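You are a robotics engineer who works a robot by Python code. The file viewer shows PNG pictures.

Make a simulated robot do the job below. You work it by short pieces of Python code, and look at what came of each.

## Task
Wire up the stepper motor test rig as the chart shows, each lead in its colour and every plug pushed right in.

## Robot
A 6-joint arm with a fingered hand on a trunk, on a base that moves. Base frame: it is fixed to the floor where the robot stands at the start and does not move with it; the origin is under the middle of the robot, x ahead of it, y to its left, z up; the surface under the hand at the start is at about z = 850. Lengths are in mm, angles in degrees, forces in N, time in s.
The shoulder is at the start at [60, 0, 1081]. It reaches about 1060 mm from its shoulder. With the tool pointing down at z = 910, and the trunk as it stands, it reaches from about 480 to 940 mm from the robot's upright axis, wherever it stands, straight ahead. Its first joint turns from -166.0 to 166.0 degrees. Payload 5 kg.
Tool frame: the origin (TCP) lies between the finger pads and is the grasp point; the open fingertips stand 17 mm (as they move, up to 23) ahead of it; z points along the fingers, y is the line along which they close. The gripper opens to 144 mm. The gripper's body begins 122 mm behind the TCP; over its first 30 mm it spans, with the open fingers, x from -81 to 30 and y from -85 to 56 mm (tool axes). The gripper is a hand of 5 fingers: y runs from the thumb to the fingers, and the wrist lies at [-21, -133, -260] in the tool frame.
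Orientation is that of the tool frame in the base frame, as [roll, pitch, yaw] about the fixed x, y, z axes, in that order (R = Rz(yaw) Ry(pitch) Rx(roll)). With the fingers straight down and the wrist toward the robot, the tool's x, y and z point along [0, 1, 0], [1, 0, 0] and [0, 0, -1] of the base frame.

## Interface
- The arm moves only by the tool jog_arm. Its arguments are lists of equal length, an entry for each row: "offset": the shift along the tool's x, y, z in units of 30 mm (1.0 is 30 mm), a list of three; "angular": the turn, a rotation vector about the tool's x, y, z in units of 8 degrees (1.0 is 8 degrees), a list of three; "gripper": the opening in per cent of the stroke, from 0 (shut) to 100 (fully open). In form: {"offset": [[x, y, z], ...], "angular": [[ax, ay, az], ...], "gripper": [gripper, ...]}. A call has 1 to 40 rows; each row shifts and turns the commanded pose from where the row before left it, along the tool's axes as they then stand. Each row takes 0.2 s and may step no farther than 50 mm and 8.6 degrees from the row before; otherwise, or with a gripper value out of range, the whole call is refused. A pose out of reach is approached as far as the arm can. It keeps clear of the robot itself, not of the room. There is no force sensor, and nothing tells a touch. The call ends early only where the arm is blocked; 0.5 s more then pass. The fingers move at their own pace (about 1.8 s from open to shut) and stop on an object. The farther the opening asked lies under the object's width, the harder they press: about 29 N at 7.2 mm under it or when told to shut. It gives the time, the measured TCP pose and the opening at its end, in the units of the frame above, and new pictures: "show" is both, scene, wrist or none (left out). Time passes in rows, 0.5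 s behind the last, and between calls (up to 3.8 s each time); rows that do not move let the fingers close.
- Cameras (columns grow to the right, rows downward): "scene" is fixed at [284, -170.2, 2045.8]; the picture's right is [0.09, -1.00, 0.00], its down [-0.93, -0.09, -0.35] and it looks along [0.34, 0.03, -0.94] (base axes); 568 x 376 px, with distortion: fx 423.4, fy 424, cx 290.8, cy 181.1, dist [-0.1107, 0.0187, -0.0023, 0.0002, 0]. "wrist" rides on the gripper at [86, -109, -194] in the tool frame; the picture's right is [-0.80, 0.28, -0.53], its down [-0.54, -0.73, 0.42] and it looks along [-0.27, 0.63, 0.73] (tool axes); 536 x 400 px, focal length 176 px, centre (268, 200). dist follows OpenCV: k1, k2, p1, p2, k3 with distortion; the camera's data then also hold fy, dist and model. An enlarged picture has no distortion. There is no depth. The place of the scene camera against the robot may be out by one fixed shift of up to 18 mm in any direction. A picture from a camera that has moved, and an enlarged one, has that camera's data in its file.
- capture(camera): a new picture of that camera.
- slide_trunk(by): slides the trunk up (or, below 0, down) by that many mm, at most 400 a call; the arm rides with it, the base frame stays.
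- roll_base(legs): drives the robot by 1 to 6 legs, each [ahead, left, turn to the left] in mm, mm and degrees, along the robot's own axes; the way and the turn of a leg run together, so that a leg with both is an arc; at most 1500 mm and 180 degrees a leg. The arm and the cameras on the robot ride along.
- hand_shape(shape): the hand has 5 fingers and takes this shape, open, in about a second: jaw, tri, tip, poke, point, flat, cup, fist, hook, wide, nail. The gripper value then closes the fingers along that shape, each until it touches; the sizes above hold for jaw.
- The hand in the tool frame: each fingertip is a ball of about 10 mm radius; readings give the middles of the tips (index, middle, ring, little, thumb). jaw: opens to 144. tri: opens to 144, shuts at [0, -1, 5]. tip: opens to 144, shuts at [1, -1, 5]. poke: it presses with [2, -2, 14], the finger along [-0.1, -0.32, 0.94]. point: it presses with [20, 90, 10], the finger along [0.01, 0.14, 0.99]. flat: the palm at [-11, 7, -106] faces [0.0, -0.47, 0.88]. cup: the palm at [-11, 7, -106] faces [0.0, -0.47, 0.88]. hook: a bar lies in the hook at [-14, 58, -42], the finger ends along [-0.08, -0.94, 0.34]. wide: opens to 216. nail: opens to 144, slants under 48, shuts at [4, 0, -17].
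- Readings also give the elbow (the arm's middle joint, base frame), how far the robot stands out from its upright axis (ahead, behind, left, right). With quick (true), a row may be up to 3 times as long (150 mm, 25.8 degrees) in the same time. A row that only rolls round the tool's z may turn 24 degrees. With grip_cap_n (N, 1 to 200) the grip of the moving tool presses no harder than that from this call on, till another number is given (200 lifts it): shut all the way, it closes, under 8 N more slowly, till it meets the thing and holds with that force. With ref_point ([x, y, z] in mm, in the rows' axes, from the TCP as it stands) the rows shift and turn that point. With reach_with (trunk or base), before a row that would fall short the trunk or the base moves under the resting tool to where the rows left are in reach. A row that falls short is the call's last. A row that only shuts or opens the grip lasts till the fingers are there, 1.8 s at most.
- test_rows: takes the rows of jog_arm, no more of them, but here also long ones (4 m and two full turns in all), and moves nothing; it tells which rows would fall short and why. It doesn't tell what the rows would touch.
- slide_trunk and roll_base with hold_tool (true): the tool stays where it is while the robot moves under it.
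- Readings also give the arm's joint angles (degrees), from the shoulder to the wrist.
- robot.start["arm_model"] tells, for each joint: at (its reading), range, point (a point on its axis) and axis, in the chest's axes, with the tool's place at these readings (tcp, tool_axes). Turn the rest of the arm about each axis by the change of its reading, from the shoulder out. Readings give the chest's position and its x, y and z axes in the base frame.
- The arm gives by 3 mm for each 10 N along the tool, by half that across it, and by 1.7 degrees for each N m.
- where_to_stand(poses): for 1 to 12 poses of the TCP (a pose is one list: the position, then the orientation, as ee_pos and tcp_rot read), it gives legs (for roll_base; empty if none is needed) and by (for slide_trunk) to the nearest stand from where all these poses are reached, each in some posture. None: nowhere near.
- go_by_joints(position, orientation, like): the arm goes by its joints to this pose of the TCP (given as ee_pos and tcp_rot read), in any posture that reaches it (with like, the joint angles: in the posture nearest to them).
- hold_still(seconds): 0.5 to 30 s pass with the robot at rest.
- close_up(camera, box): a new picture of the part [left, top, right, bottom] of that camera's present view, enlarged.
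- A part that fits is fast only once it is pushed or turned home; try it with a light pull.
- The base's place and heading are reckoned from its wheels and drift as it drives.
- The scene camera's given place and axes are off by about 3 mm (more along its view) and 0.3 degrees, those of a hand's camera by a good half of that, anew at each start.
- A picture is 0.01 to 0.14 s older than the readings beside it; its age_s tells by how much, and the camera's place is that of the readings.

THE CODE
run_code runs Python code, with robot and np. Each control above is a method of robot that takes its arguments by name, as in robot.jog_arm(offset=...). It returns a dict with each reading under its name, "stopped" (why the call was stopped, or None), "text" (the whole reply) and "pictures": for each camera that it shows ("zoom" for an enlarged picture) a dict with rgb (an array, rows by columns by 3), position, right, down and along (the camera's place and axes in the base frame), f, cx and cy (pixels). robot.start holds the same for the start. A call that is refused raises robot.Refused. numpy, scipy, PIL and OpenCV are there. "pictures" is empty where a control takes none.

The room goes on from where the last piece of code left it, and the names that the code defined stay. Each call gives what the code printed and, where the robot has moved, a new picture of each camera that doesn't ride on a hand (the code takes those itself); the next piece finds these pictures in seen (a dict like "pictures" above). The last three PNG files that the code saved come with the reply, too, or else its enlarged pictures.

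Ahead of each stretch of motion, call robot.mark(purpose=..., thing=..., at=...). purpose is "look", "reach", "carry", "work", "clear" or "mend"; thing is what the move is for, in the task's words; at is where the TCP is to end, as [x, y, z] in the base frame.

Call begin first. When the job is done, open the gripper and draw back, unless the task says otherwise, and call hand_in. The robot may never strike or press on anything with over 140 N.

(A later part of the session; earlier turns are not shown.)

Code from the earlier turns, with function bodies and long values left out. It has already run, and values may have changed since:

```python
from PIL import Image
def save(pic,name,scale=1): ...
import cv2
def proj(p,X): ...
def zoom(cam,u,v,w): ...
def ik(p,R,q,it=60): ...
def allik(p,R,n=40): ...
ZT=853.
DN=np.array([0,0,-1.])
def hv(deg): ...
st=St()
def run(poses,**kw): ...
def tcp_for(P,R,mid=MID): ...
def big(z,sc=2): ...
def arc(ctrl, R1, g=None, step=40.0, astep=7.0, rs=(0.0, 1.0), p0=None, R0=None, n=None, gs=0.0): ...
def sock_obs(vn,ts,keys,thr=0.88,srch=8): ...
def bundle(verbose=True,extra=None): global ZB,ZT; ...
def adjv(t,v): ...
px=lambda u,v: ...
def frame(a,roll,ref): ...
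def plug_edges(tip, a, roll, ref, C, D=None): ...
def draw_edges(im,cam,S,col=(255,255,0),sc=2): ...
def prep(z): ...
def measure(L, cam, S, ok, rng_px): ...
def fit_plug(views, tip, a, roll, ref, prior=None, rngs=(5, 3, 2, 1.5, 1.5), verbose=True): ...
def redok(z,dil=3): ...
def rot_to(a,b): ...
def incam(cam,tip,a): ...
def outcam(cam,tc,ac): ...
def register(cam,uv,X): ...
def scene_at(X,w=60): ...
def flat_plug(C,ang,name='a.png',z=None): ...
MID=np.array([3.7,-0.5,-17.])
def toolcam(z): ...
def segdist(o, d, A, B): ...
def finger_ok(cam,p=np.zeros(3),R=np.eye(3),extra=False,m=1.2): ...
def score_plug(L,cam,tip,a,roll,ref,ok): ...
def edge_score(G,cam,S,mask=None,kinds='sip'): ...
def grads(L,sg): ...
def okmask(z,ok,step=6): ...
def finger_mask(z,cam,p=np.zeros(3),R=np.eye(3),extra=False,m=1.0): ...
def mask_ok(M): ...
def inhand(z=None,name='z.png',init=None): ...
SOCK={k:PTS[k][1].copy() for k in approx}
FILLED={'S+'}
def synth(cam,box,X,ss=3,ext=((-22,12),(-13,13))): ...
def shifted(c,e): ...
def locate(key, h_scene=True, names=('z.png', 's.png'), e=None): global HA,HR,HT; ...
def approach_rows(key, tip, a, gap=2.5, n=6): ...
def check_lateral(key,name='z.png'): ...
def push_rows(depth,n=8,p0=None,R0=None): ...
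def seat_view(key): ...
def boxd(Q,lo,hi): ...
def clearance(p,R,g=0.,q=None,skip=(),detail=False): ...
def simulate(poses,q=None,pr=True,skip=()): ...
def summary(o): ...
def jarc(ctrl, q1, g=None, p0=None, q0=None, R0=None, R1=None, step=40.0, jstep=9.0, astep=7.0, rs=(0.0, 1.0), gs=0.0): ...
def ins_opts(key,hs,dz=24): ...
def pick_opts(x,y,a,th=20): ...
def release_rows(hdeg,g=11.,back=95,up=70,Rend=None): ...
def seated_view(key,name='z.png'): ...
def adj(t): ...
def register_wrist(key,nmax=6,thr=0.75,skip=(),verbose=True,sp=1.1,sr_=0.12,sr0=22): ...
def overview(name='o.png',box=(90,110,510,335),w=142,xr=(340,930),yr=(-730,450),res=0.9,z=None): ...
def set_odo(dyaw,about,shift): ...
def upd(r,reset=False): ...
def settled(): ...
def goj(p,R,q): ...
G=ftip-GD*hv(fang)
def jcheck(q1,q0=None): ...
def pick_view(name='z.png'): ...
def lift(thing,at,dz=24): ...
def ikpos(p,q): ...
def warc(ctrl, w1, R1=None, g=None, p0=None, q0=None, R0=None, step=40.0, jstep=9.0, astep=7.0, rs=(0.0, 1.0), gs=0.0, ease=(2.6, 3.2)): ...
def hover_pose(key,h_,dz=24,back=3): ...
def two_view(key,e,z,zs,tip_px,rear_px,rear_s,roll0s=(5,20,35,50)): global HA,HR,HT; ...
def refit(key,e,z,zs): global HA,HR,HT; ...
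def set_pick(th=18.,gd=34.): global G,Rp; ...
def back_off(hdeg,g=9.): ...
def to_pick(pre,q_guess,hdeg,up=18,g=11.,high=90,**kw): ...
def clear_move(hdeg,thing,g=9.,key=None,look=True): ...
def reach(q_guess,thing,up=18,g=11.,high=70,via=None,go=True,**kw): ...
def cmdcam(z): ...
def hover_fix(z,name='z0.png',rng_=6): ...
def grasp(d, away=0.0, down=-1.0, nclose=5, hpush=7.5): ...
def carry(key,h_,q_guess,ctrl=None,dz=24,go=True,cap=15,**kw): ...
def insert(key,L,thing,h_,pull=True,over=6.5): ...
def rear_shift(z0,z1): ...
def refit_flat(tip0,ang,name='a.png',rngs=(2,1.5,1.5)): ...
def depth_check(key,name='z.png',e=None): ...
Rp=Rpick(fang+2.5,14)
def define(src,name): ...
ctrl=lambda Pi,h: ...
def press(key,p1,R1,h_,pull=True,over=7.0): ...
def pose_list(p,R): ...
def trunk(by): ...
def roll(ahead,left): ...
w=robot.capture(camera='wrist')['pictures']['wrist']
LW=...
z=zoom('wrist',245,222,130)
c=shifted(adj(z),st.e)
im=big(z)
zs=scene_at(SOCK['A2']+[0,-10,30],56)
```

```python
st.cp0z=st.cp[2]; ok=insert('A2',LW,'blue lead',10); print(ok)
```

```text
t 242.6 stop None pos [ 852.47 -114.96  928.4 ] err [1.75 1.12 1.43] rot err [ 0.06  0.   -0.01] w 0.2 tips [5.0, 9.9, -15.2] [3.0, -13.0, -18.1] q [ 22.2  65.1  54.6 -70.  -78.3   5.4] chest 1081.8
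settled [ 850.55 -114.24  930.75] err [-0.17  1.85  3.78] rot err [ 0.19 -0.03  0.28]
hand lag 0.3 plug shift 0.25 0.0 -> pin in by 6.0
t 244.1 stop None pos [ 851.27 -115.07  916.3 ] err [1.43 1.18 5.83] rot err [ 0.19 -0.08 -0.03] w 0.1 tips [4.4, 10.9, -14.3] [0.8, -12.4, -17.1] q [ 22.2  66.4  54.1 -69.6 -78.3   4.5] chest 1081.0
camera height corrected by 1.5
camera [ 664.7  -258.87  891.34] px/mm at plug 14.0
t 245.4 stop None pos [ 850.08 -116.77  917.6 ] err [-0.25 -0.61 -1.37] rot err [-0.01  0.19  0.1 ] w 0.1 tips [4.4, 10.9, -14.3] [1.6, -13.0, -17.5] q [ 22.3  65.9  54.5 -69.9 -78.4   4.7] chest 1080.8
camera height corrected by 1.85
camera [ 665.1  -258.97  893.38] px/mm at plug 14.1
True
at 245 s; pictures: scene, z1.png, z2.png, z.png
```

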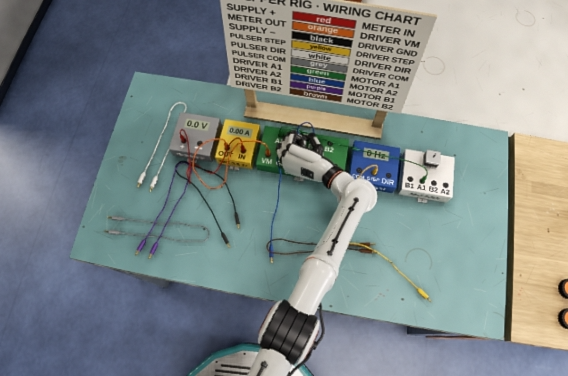

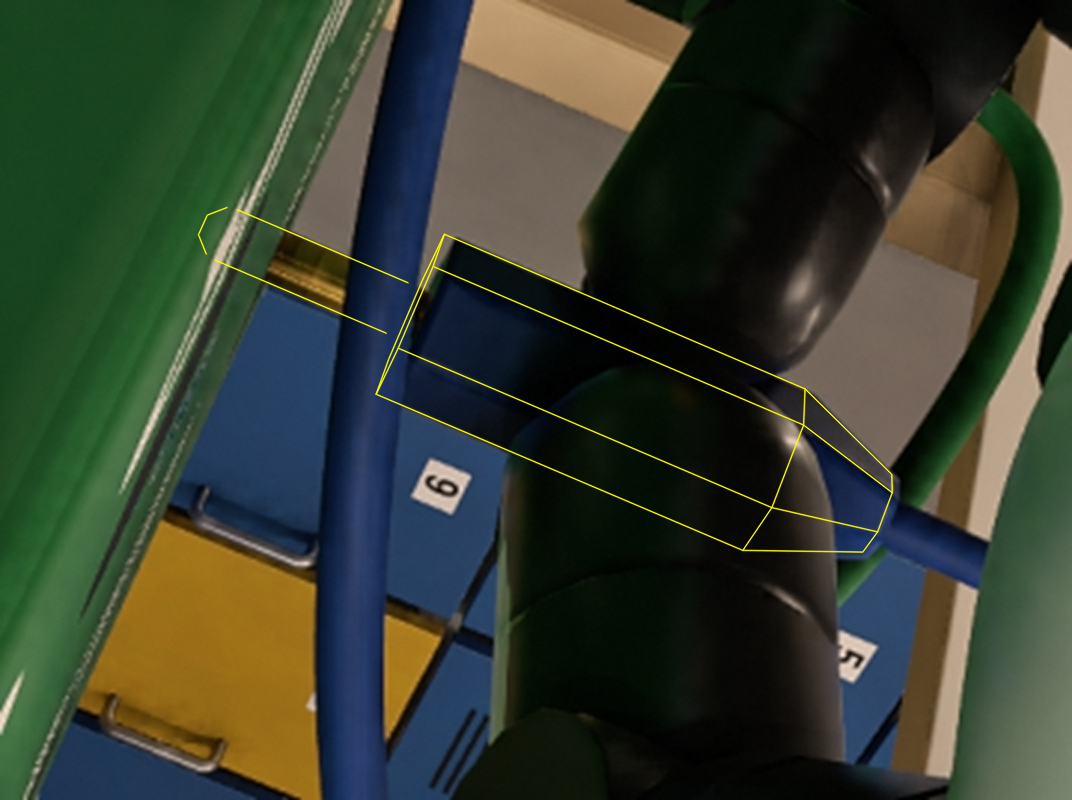

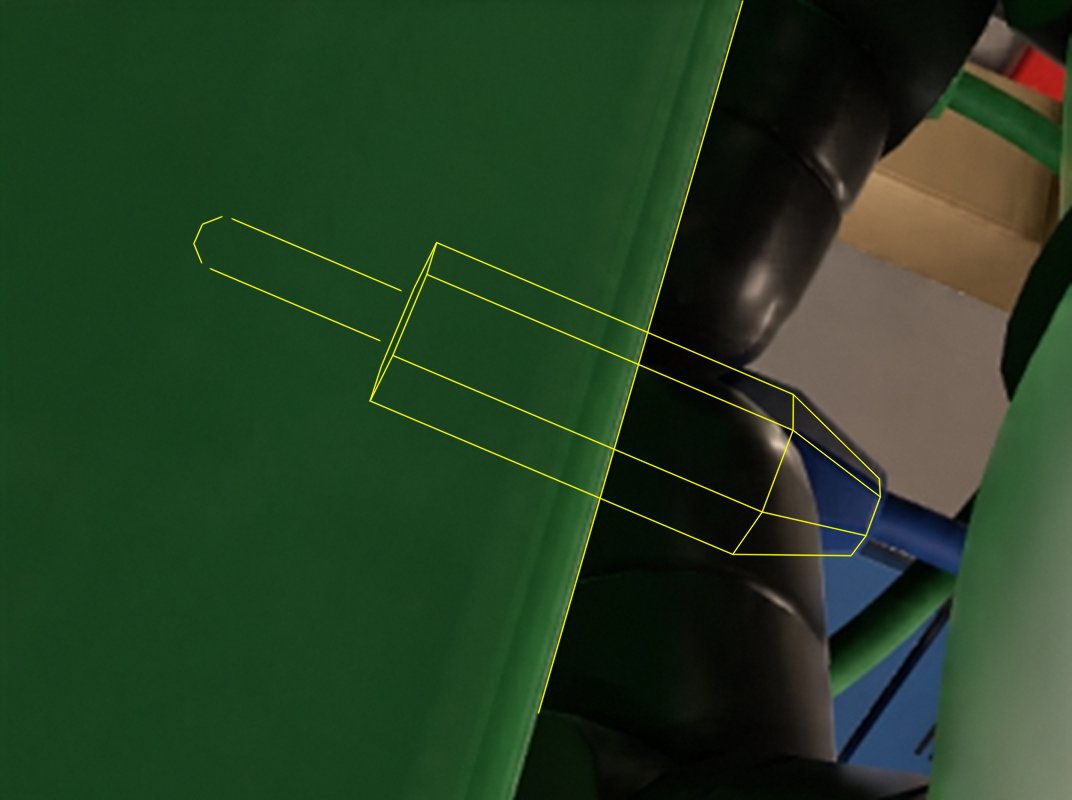

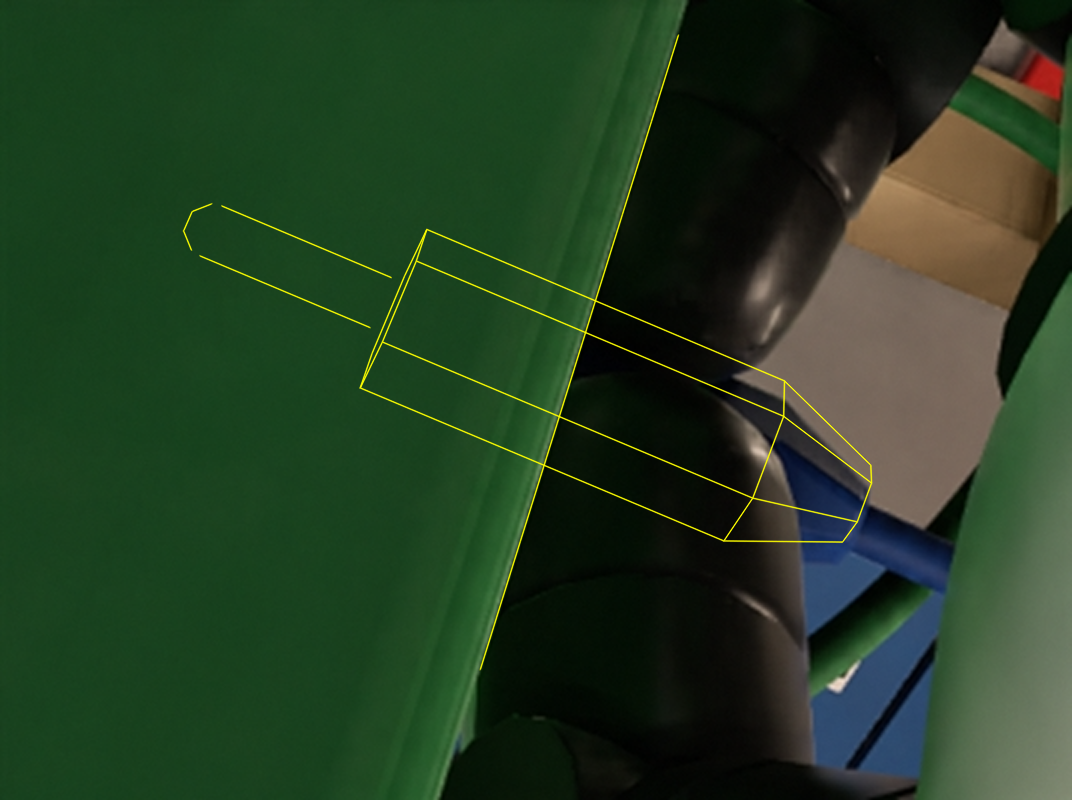

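```python
FILLED.add('A2'); clear_move(10,'blue lead',key='A2',look=False); seated_view('A2'); overview();
overview('o2.png',box=(140,130,260,270),w=60,xr=(420,830),yr=(0,340),res=0.4);
```

```text
t 247.2 stop None pos [ 791.1  -125.16  956.  ] err [-0.14  1.42  1.03] rot err [-0.1   0.07 -0.09] w 13.7 tips [3.7, 16.3, -16.0] [3.2, -18.8, -18.1] q [ 25.   53.   72.9 -68.1 -81.   -0.4] chest 1081.5
at 247 s; pictures: scene, z.png, o.png, o2.png
```

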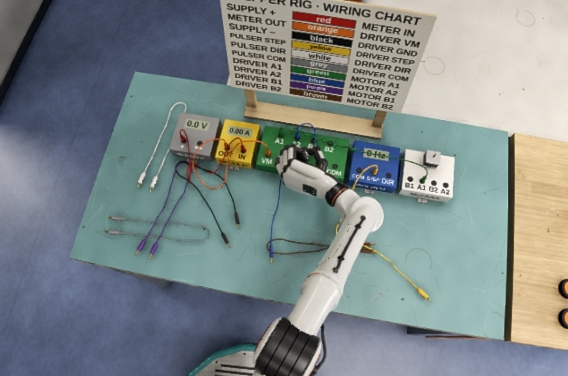

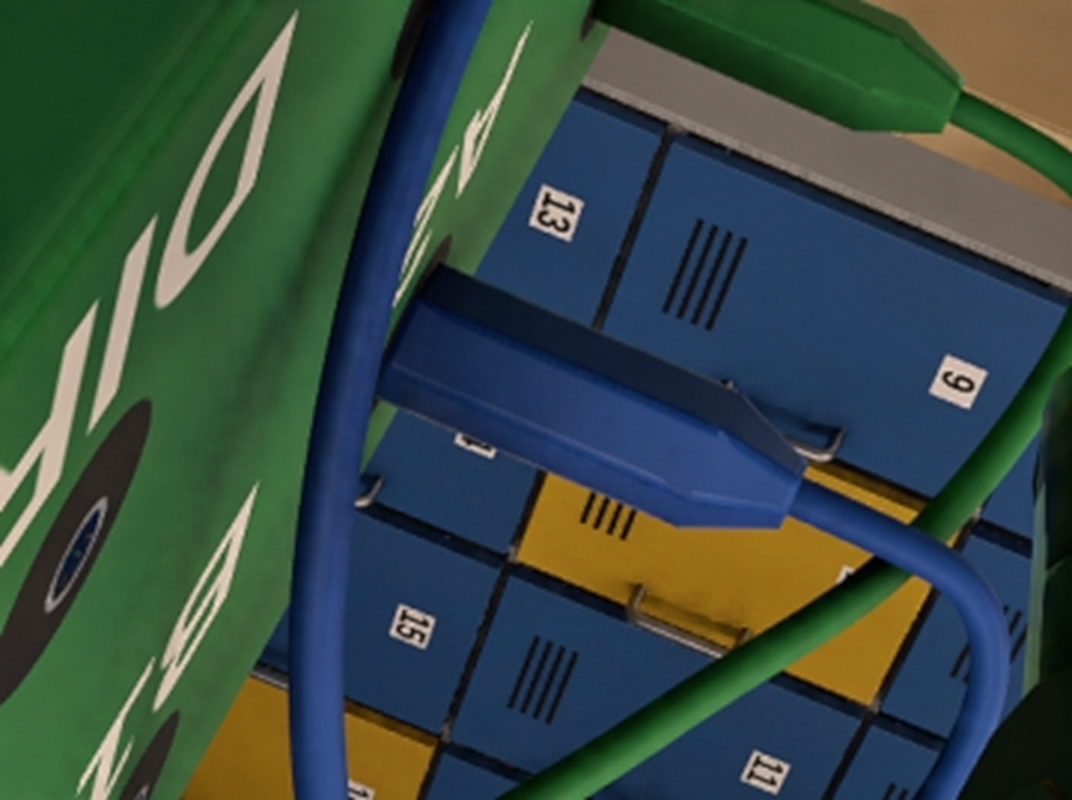

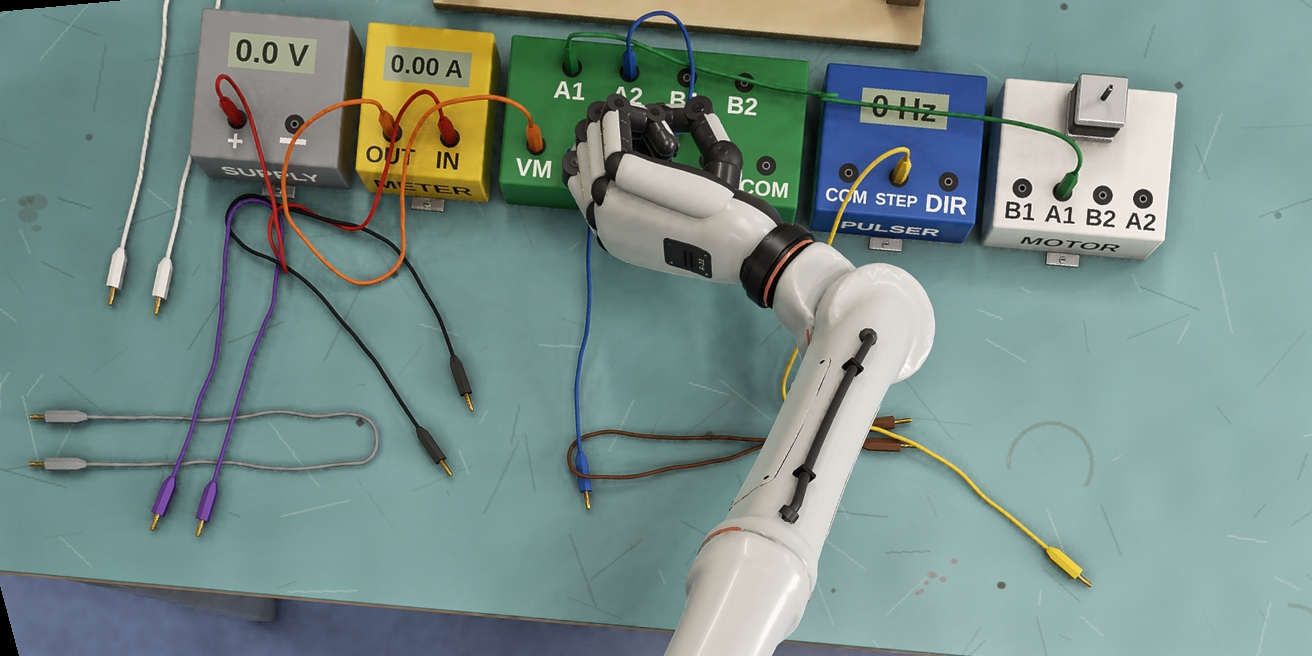

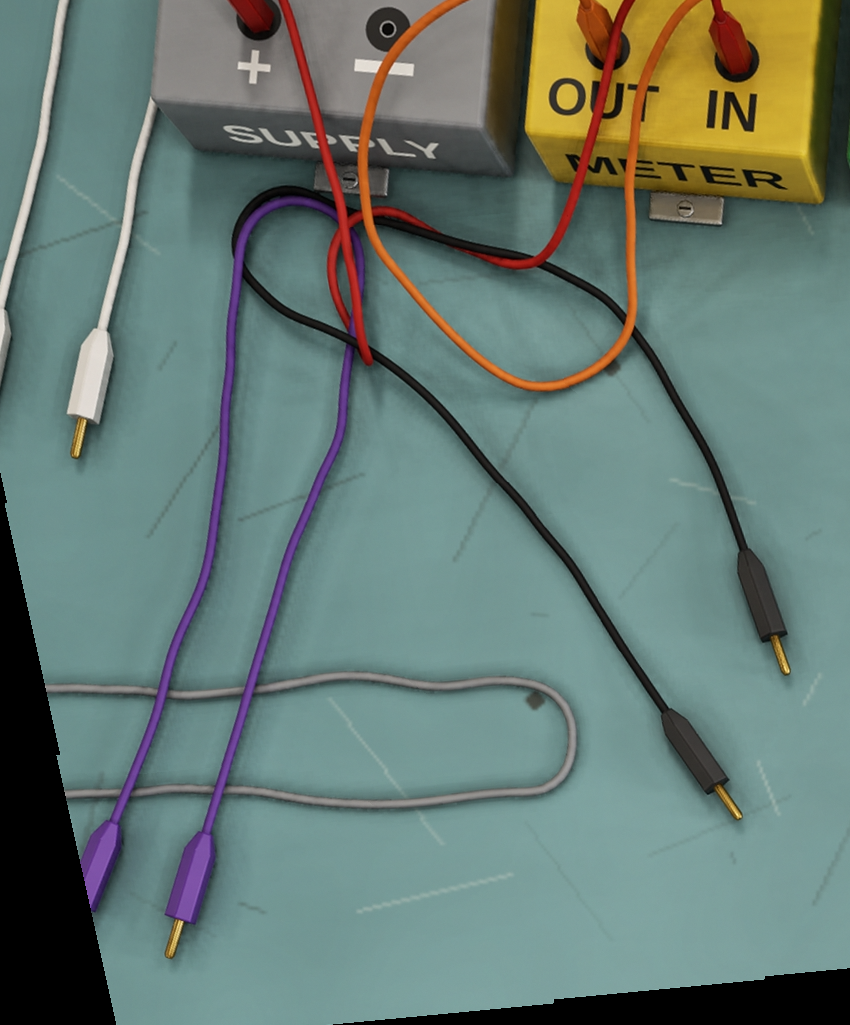

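```python
save(scene_at([715,185,860],50),'s.png',2); save(scene_at([845,-160,915],70),'s2.png',2)
```

```text
at 247 s; pictures: s.png, s2.png
```

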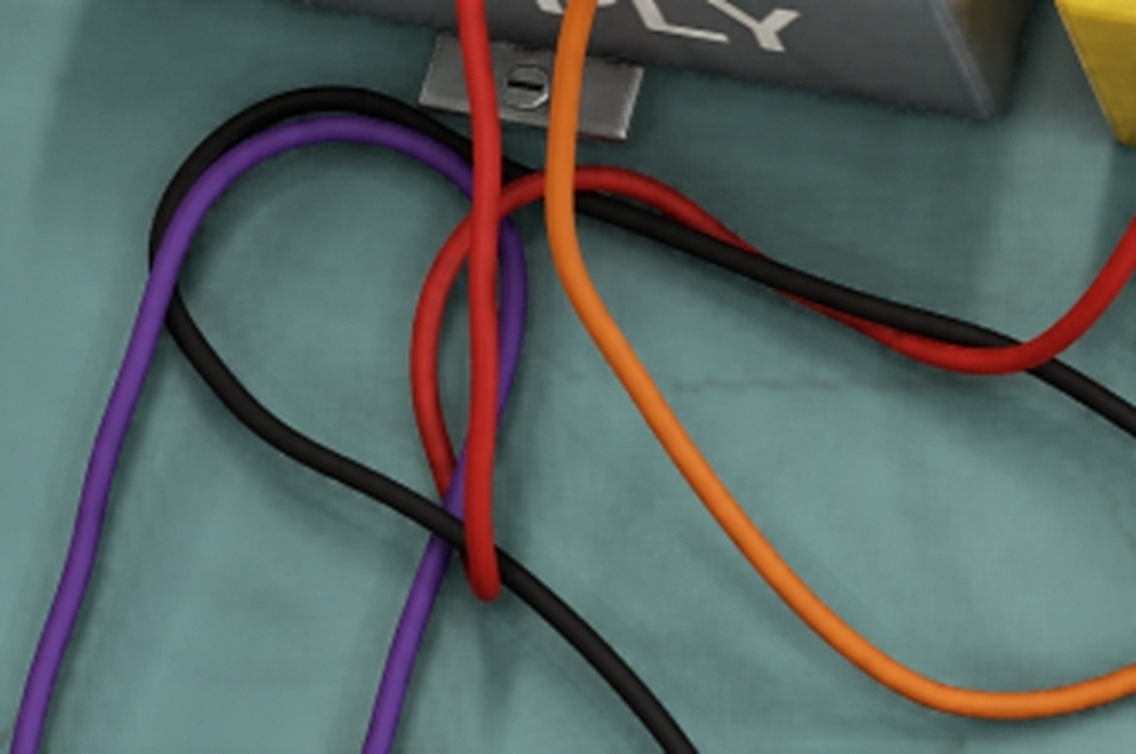

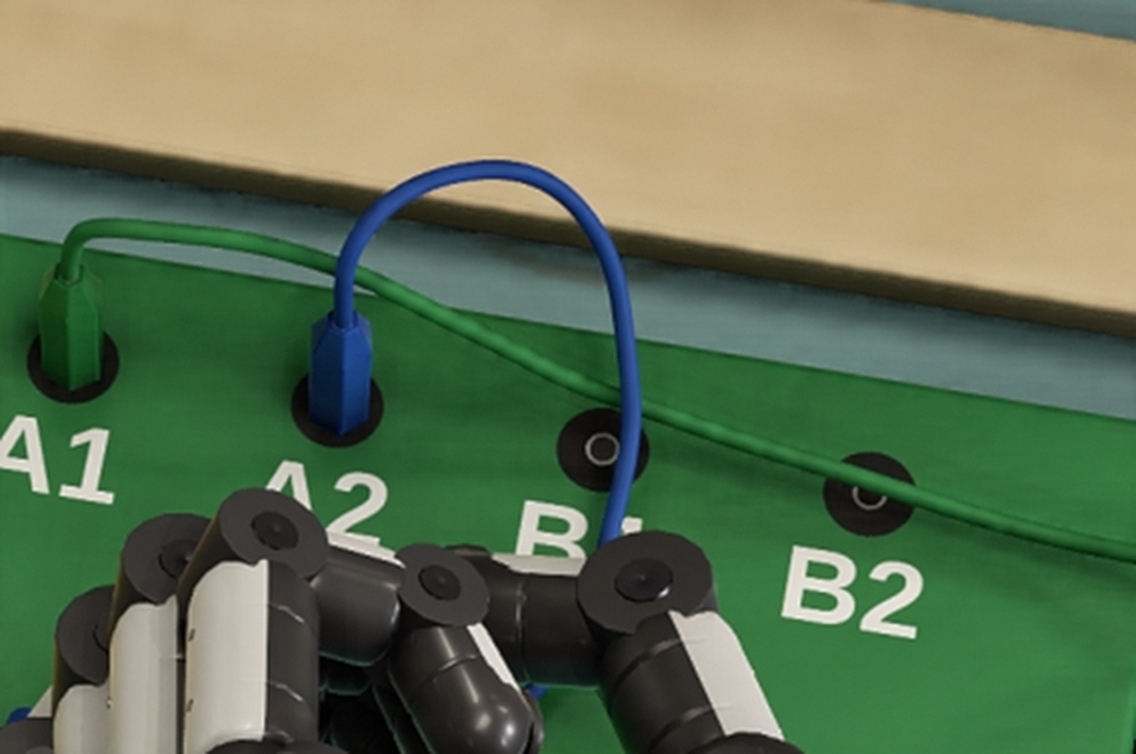

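```python
tR,aR,_=flat_plug((481,265),165,name='a1.png')
tL,aL,_=flat_plug((484,304),160,name='a2.png')
for t,a in ((tR,aR),(tL,aL)):
    g=t-36.5*hv(a); print(g); pick_opts(g[0],g[1],a,17)
ins_opts('mB1',[-40,-35,-30,-25,-20])
```

```text
tip [446.63 272.   856.46] ang 163.3 roll 58.9
tip [452.4  313.24 856.46] ang 158.3 roll 57.6
[481.6  261.51 856.46]
pick [[-13, 38, 95, -111, -63, 108], [-13, 38, 95, 35, 63, -106]]
[486.31 299.74 856.46]
pick [[-17, 38, 95, 40, 57, -100], [-17, 38, 95, -110, -57, 111]]
mB1 -40 [[37, 50, 80, -46, -48, -26], [37, 50, 80, 109, 48, 129]] {'bench': (np.float64(16.0), 24), 'boxes': (np.float64(5.6), 6), 'mA1': (np.float64(11.9), 0), 'PSTEP': (np.float64(23.2), 9)}
mB1 -35 [[39, 51, 77, 99, 53, 133], [39, 51, 77, -53, -53, -19]] {'bench': (np.float64(16.0), 24), 'boxes': (np.float64(5.6), 6), 'mA1': (np.float64(10.1), 0), 'PSTEP': (np.float64(24.9), 9)}
mB1 -30 [[41, 54, 73, 90, 58, 136], [41, 54, 73, -58, -58, -13]] {'bench': (np.float64(16.0), 24), 'boxes': (np.float64(5.6), 6), 'mA1': (np.float64(8.2), 0)}
mB1 -25 [[42, 56, 68, -63, -64, -7], [42, 56, 68, 82, 64, 139]] {'bench': (np.float64(16.0), 24), 'boxes': (np.float64(5.6), 6), 'mA1': (np.float64(6.4), 0)}
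mB1 -20 [[44, 59, 62, -67, -70, -1], [44, 59, 62, 75, 70, 141]] {'bench': (np.float64(16.0), 24), 'boxes': (np.float64(5.6), 6), 'mA1': (np.float64(3.6), 1)}
at 247 s; pictures: a1.png, a2.png
```

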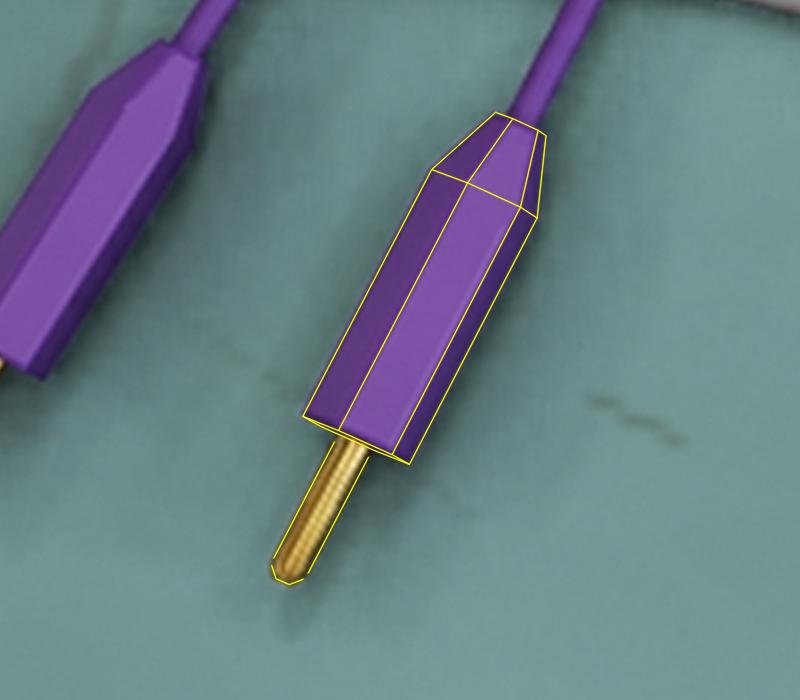

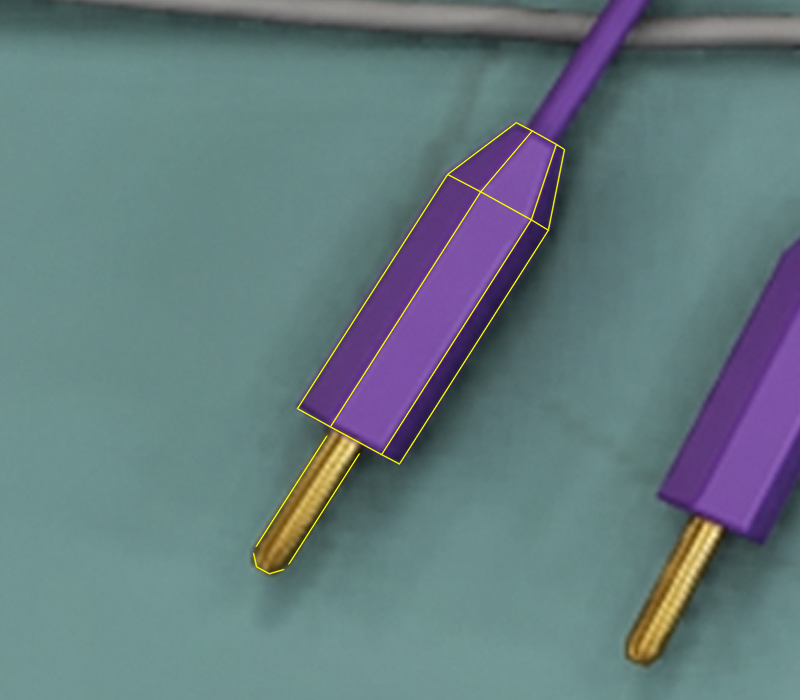

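```python
ftip,fang=tL,aL; set_pick(th=17,gd=36.5); yv=Rp[:,1]
g=tR-33*hv(aR); g[2]=ZT+11; P1=tcp_for(g,Rp,MID); PL=tcp_for(G,Rp,MID)
Ph=P1+[0,0,13]; q1,ok=ik(Ph-st.ch,Rp,[-13,38,95,-111,-63,108])
ps=warc([st.cp+[-70,0,45],[600,200,1040],Ph+[0,0,100],Ph],q1,R1=Rp,g=11.,rs=(0.0,0.88))
sweep=[(P1+[0,0,z_]+yv*y_,Rp,11.) for z_,y_ in ((8.5,0),(6.5,-3),(6.5,-12),(6.5,-22),(7,-28),(16,-25))]
sweep+=arc([P1+[0,0,32]-yv*12,PL+[0,0,32]-yv*8,PL+[0,0,18]],Rp,11.,p0=sweep[-1][0],R0=Rp,n=5)
o=simulate(ps+sweep,pr=False); print(summary(o))
if ok and all(x[1] for x in o) and min(x[4][0] for x in o[:len(ps)])>8:
    robot.mark(purpose='reach',thing='purple lead',at=PL.tolist()); run(ps+sweep); z=pick_view(); d=hover_fix(z)
```

```text
{'ok': True, 'n': 30, 'maxstep': np.float64(8.2), 'travel': 133, 'sv': 71, 'clr': [(51, 'VM'), (70, 'VM'), (96, 'boxes'), (124, 'boxes'), (138, 'bench'), (135, 'bench'), (124, 'bench'), (98, 'bench'), (46, 'bench'), (13, 'bench'), (6, 'bench'), (6, 'bench'), (16, 'bench'), (27, 'bench'), (23, 'bench')], 'q': array([ -17.,   36.,   95., -111.,  -58.,  113.])}
t 254.1 stop None pos [483.07 298.98 862.  ] err [-2.1  -1.76 -0.82] rot err [-0.16 -0.15 -0.18] w 15.2 tips [4.0, 18.3, -16.4] [2.8, -19.3, -18.3] q [ -16.1   35.8   95.1 -110.8  -58.3  113.2] chest 1080.7
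plug seen off by [-0.71  1.72  0.  ]
at 254 s; pictures: scene, z.png, z0.png
```

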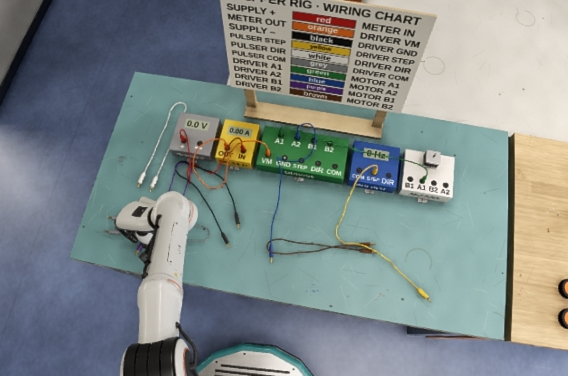

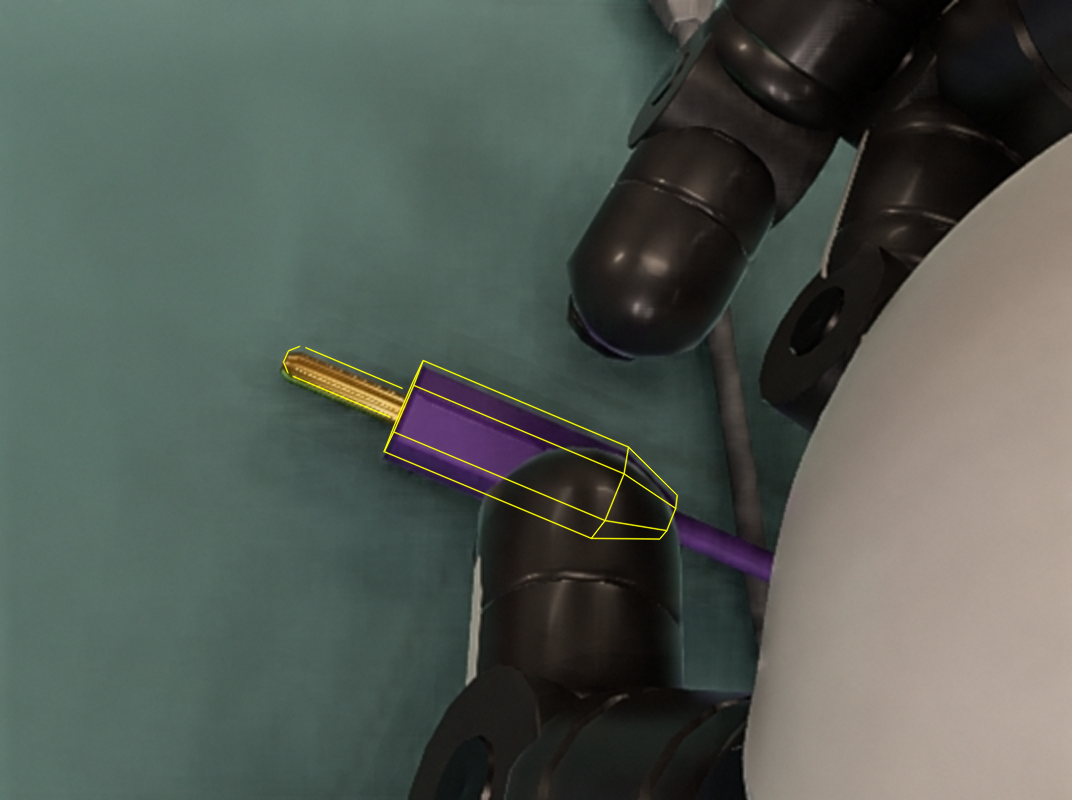

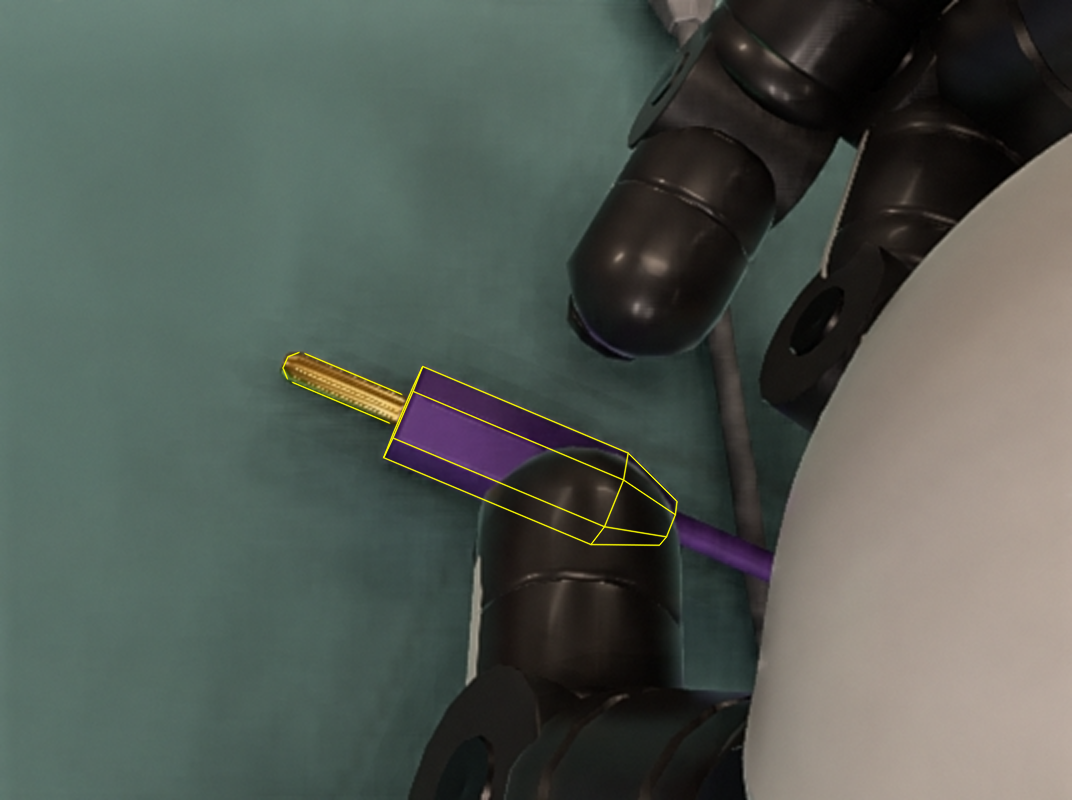

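```python
z=zoom('wrist',245,270,190); c=adj(z); im=big(z); draw_edges(im,c,plug_edges(tR,hv(aR),0,-DN,c['position'])); draw_edges(im,c,plug_edges(tR-yv*22,hv(aR),0,-DN,c['position'])); Image.fromarray(im).save('z.png')
save(scene_at([480,250,860],60),'s.png',2)
```

```text
at 254 s; pictures: z.png, s.png
```

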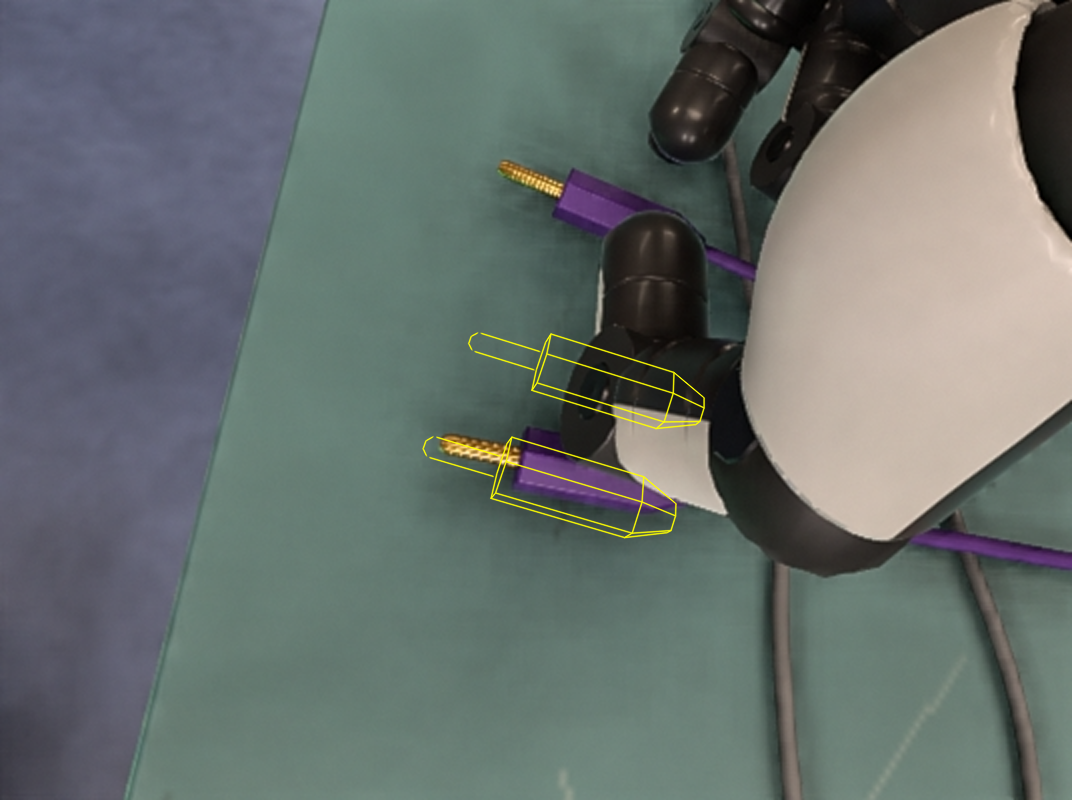

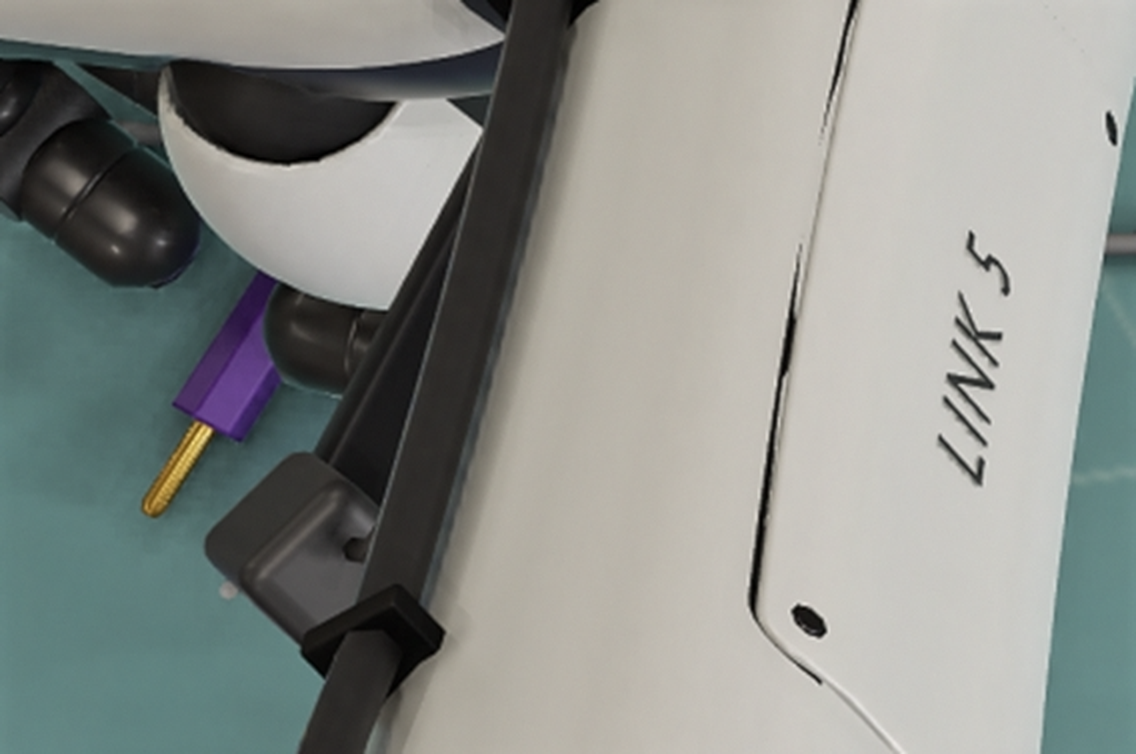

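```python
grasp(d+yv*1.5,down=-0.7)
print(st.r['gripper_width'])
Pi,Ri=hover_pose('mB1',-33); lift('purple lead',Pi); HT,HA,HR=inhand()
```

```text
t 256.9 stop None pos [483.76 302.78 843.5 ] err [-1.26 -1.07 -0.62] rot err [-0.16 -0.15 -0.18] w 7.2 tips [6.0, 11.1, -16.8] [4.0, -14.3, -18.7] q [ -16.4   37.7   95.  -110.   -56.8  111. ] chest 1080.7
7.2
t 258.0 stop None pos [484.25 303.18 867.8 ] err [-0.76 -0.67 -0.32] rot err [-0.2  -0.24 -0.18] w 5.5 tips [4.2, 12.5, -16.4] [2.8, -12.6, -18.3] q [ -16.4   35.4   94.7 -111.2  -58.6  114.3] chest 1080.7
in hand: score 2466 tip [36.72  0.75  0.75] a [0.956, 0.017, 0.293] theta 17.1 roll 35.3 grip at 33.7
at 258 s; pictures: scene, z1.png, z.png
```

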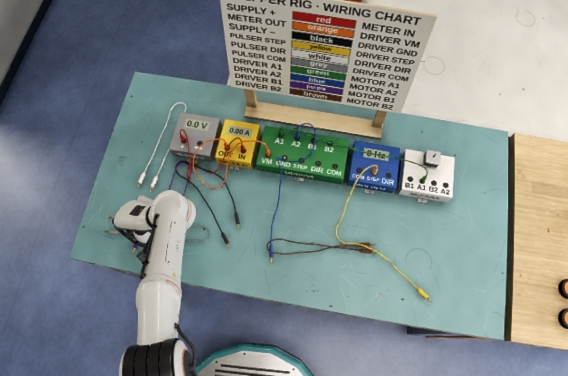

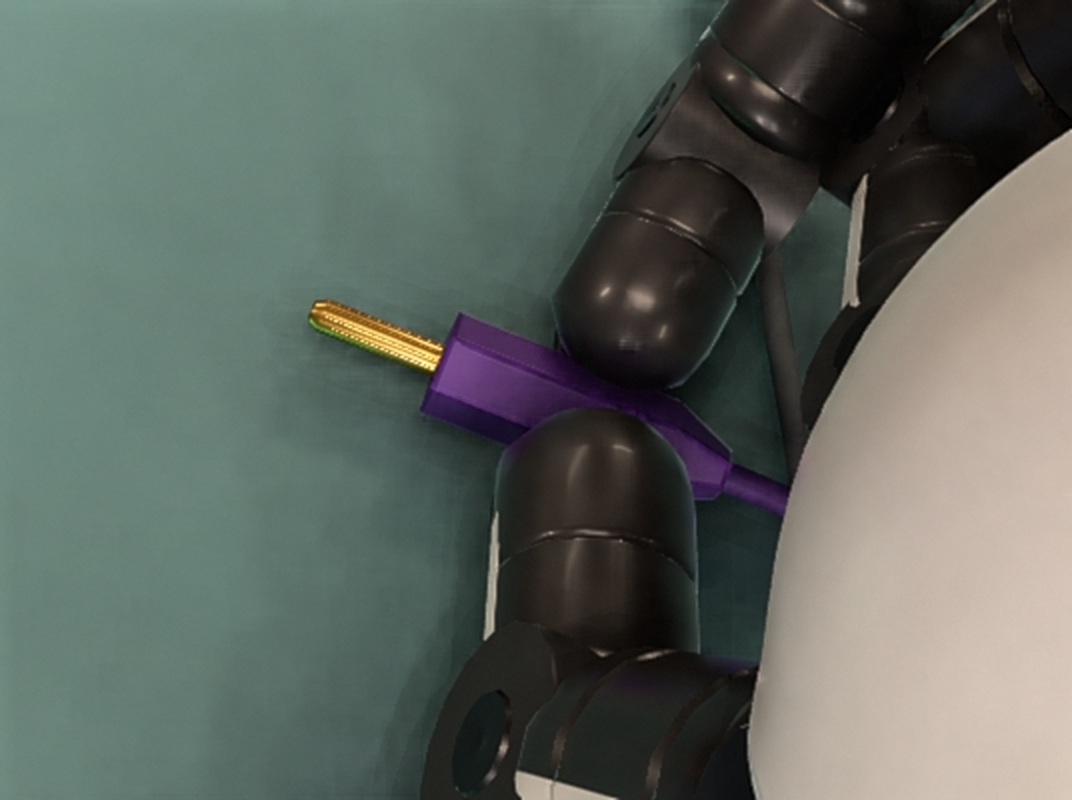

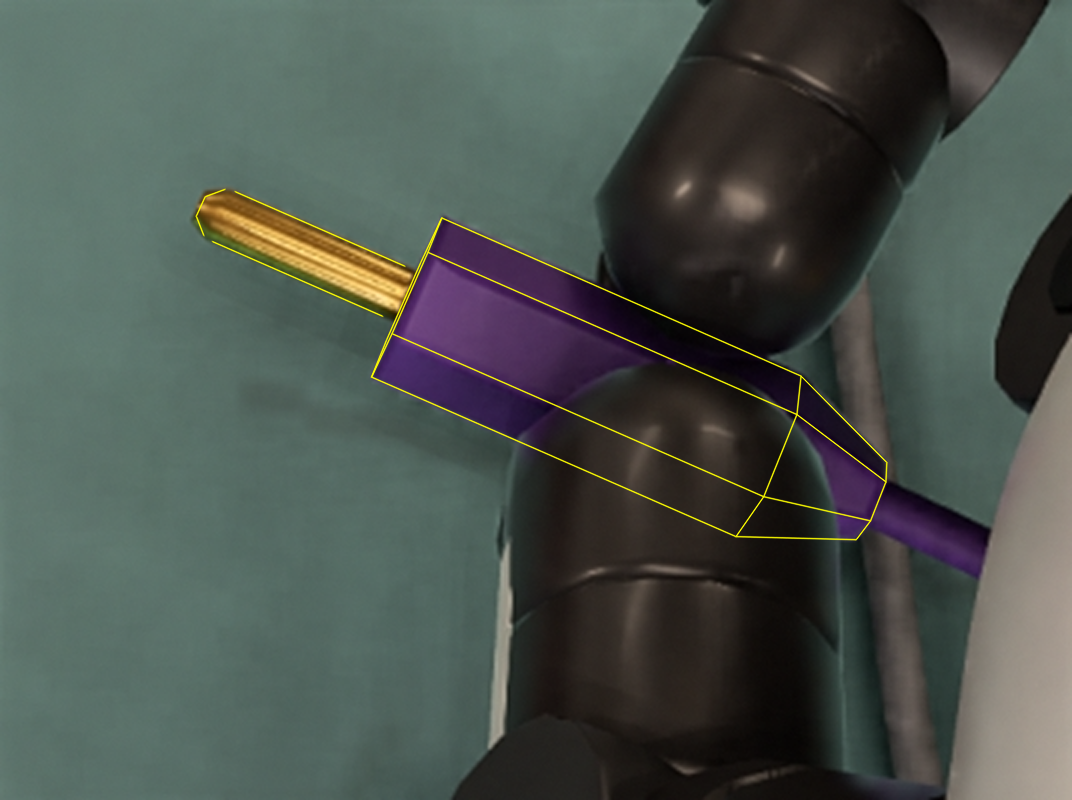

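```python
Pi,Ri=hover_pose('mB1',-33)
apex=np.array([690,150,1520.]); print([np.round(q) for q in allik(apex-st.ch,Ri,30)])
qa,ok=ik(apex-st.ch,Ri,[-20,0,70,-60,-50,20]); print(qa,ok)
ps=warc([[520,305,1100],[720,270,1330],apex],qa,R1=Ri,rs=(0.03,1.0),step=36)
o=simulate(ps,pr=False); print(summary(o))
```

```text
[array([ 157.,  -70.,   51.,   15., -105.,  139.]), array([-23.,  14.,  51., -40.,  50., -68.]), array([ 157.,  -70.,   51.,  129.,  105., -108.])]
[ -23.5    14.36   51.28 -193.99  -49.51  137.92] True
{'ok': False, 'n': 23, 'maxstep': np.float64(5.1), 'travel': 87, 'sv': 48, 'clr': [(36, 'bench'), (95, 'bench'), (159, 'bench'), (221, 'bench'), (281, 'bench'), (329, 'S+'), (361, 'S+'), (371, 'chart'), (358, 'chart'), (351, 'chart'), (353, 'chart'), (357, 'chart')], 'q': array([ -23.,   14.,   51., -194.,  -50.,  138.])}
at 258 s; pictures: none, as the robot has not moved
```

```python
for w1 in ([-80,-55,40],[-70,-65,20],[-60,-60,0],[-90,-70,60]):
    ps=warc([[520,305,1100],[720,270,1330],apex],w1,rs=(0.03,1.0),step=36); o=simulate(ps,pr=False); s=summary(o); R_=ps[-1][1]
    print(w1,s['ok'],s['n'],s['q'],s['sv'],'pin',np.round(R_@HA,2),'z',np.round(R_[:,2],2),'y',np.round(R_[:,1],2),min(x[4][0] for x in o[4:]))
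```

```text
[-80, -55, 40] True 23 [  1.   8.  72. -80. -55.  40.] 57 pin [ 0.15  0.28 -0.95] z [ 0.98  0.18 -0.11] y [-0.15  0.96  0.24] 154.71156686224526
[-70, -65, 20] True 23 [  3.  10.  73. -70. -65.  20.] 65 pin [ 0.36  0.15 -0.92] z [0.96 0.27 0.1 ] y [-0.27  0.96  0.03] 154.13666737361007
[-60, -60, 0] True 24 [  1.   7.  81. -60. -60.   0.] 66 pin [ 0.51  0.13 -0.85] z [0.95 0.19 0.25] y [-0.2   0.98  0.01] 150.28340203931737
[-90, -70, 60] True 23 [  3.  16.  55. -90. -70.  60.] 51 pin [ 0.03  0.16 -0.99] z [ 0.94  0.26 -0.23] y [-0.23  0.96  0.13] 155.4409835520196
at 258 s; pictures: none, as the robot has not moved
```

```python
apex=np.array([690,215,1520.])
ps=warc([[520,305,1100],[720,280,1330],apex],[-85,-42,48],rs=(0.03,1.0),step=36); o=simulate(ps,pr=False); s=summary(o); print(s,ps[-1][1][:,2])
if s['ok']:
    run(ps,grip_cap_n=15); overview(); save(scene_at([700,170,900],110),'s.png',2)
```

```text
{'ok': True, 'n': 23, 'maxstep': np.float64(4.1), 'travel': 72, 'sv': 45, 'clr': [(36, 'bench'), (92, 'bench'), (152, 'bench'), (209, 'bench'), (266, 'bench'), (318, 'S+'), (346, 'S+'), (375, 'chart'), (362, 'chart'), (356, 'chart'), (360, 'chart'), (367, 'chart')], 'q': array([ -7.,   8.,  71., -85., -42.,  48.])} [ 0.97  0.17 -0.2 ]
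t 263.1 stop None pos [ 692.33  214.43 1517.4 ] err [ 2.33 -0.57 -2.6 ] rot err [-0.04 -0.02  0.12] w 1.9 tips [5.0, 11.1, -14.3] [3.4, -13.1, -18.4] q [ -7.    8.5  71.3 -84.7 -42.3  47.8] chest 1080.7
at 263 s; pictures: scene, o.png, s.png
```

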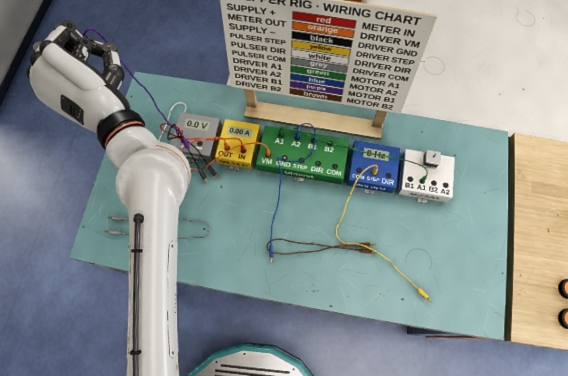

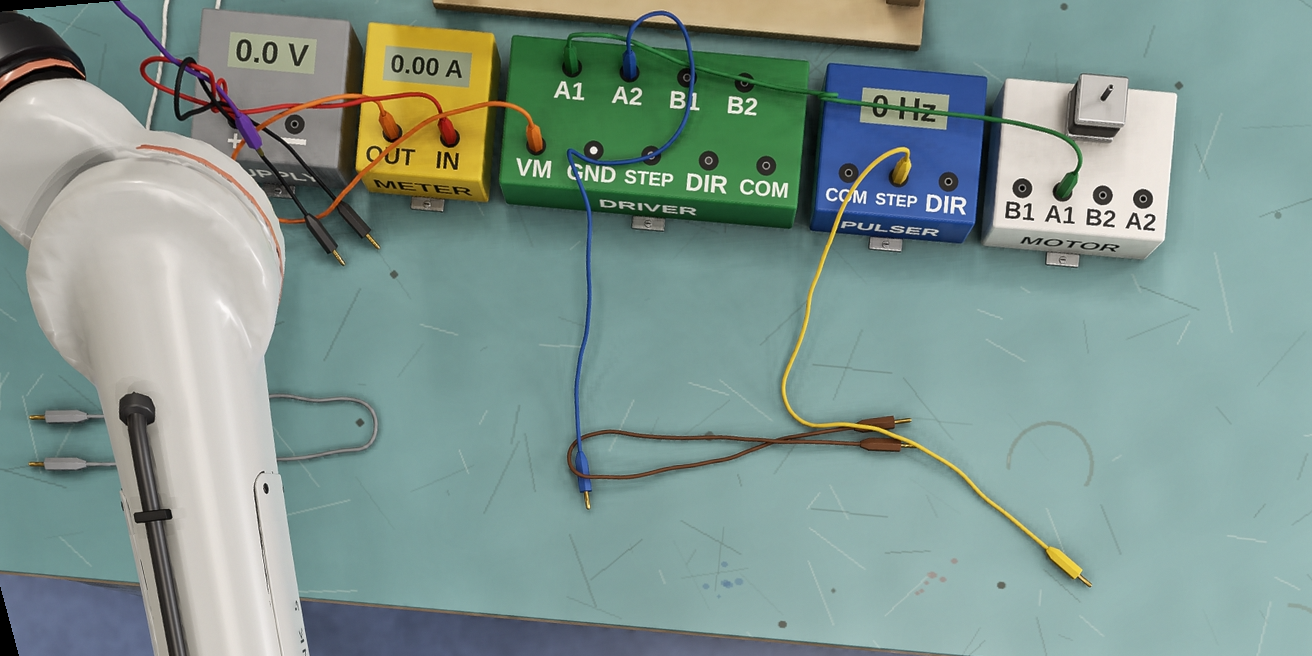

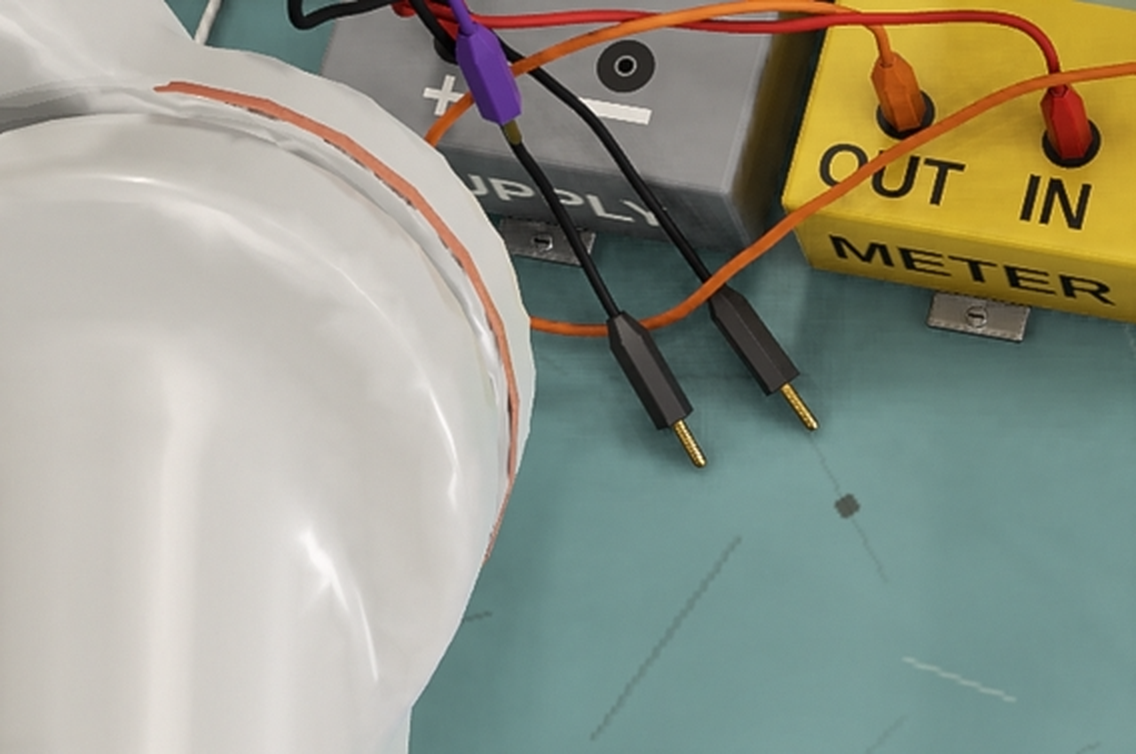

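```python
z=zoom('scene',178,133,50); save(z,'s.png',2)
w=robot.capture(camera='wrist')['pictures']['wrist']; save(w,'w.png',2)
```

```text
at 263 s; pictures: s.png, w.png
```

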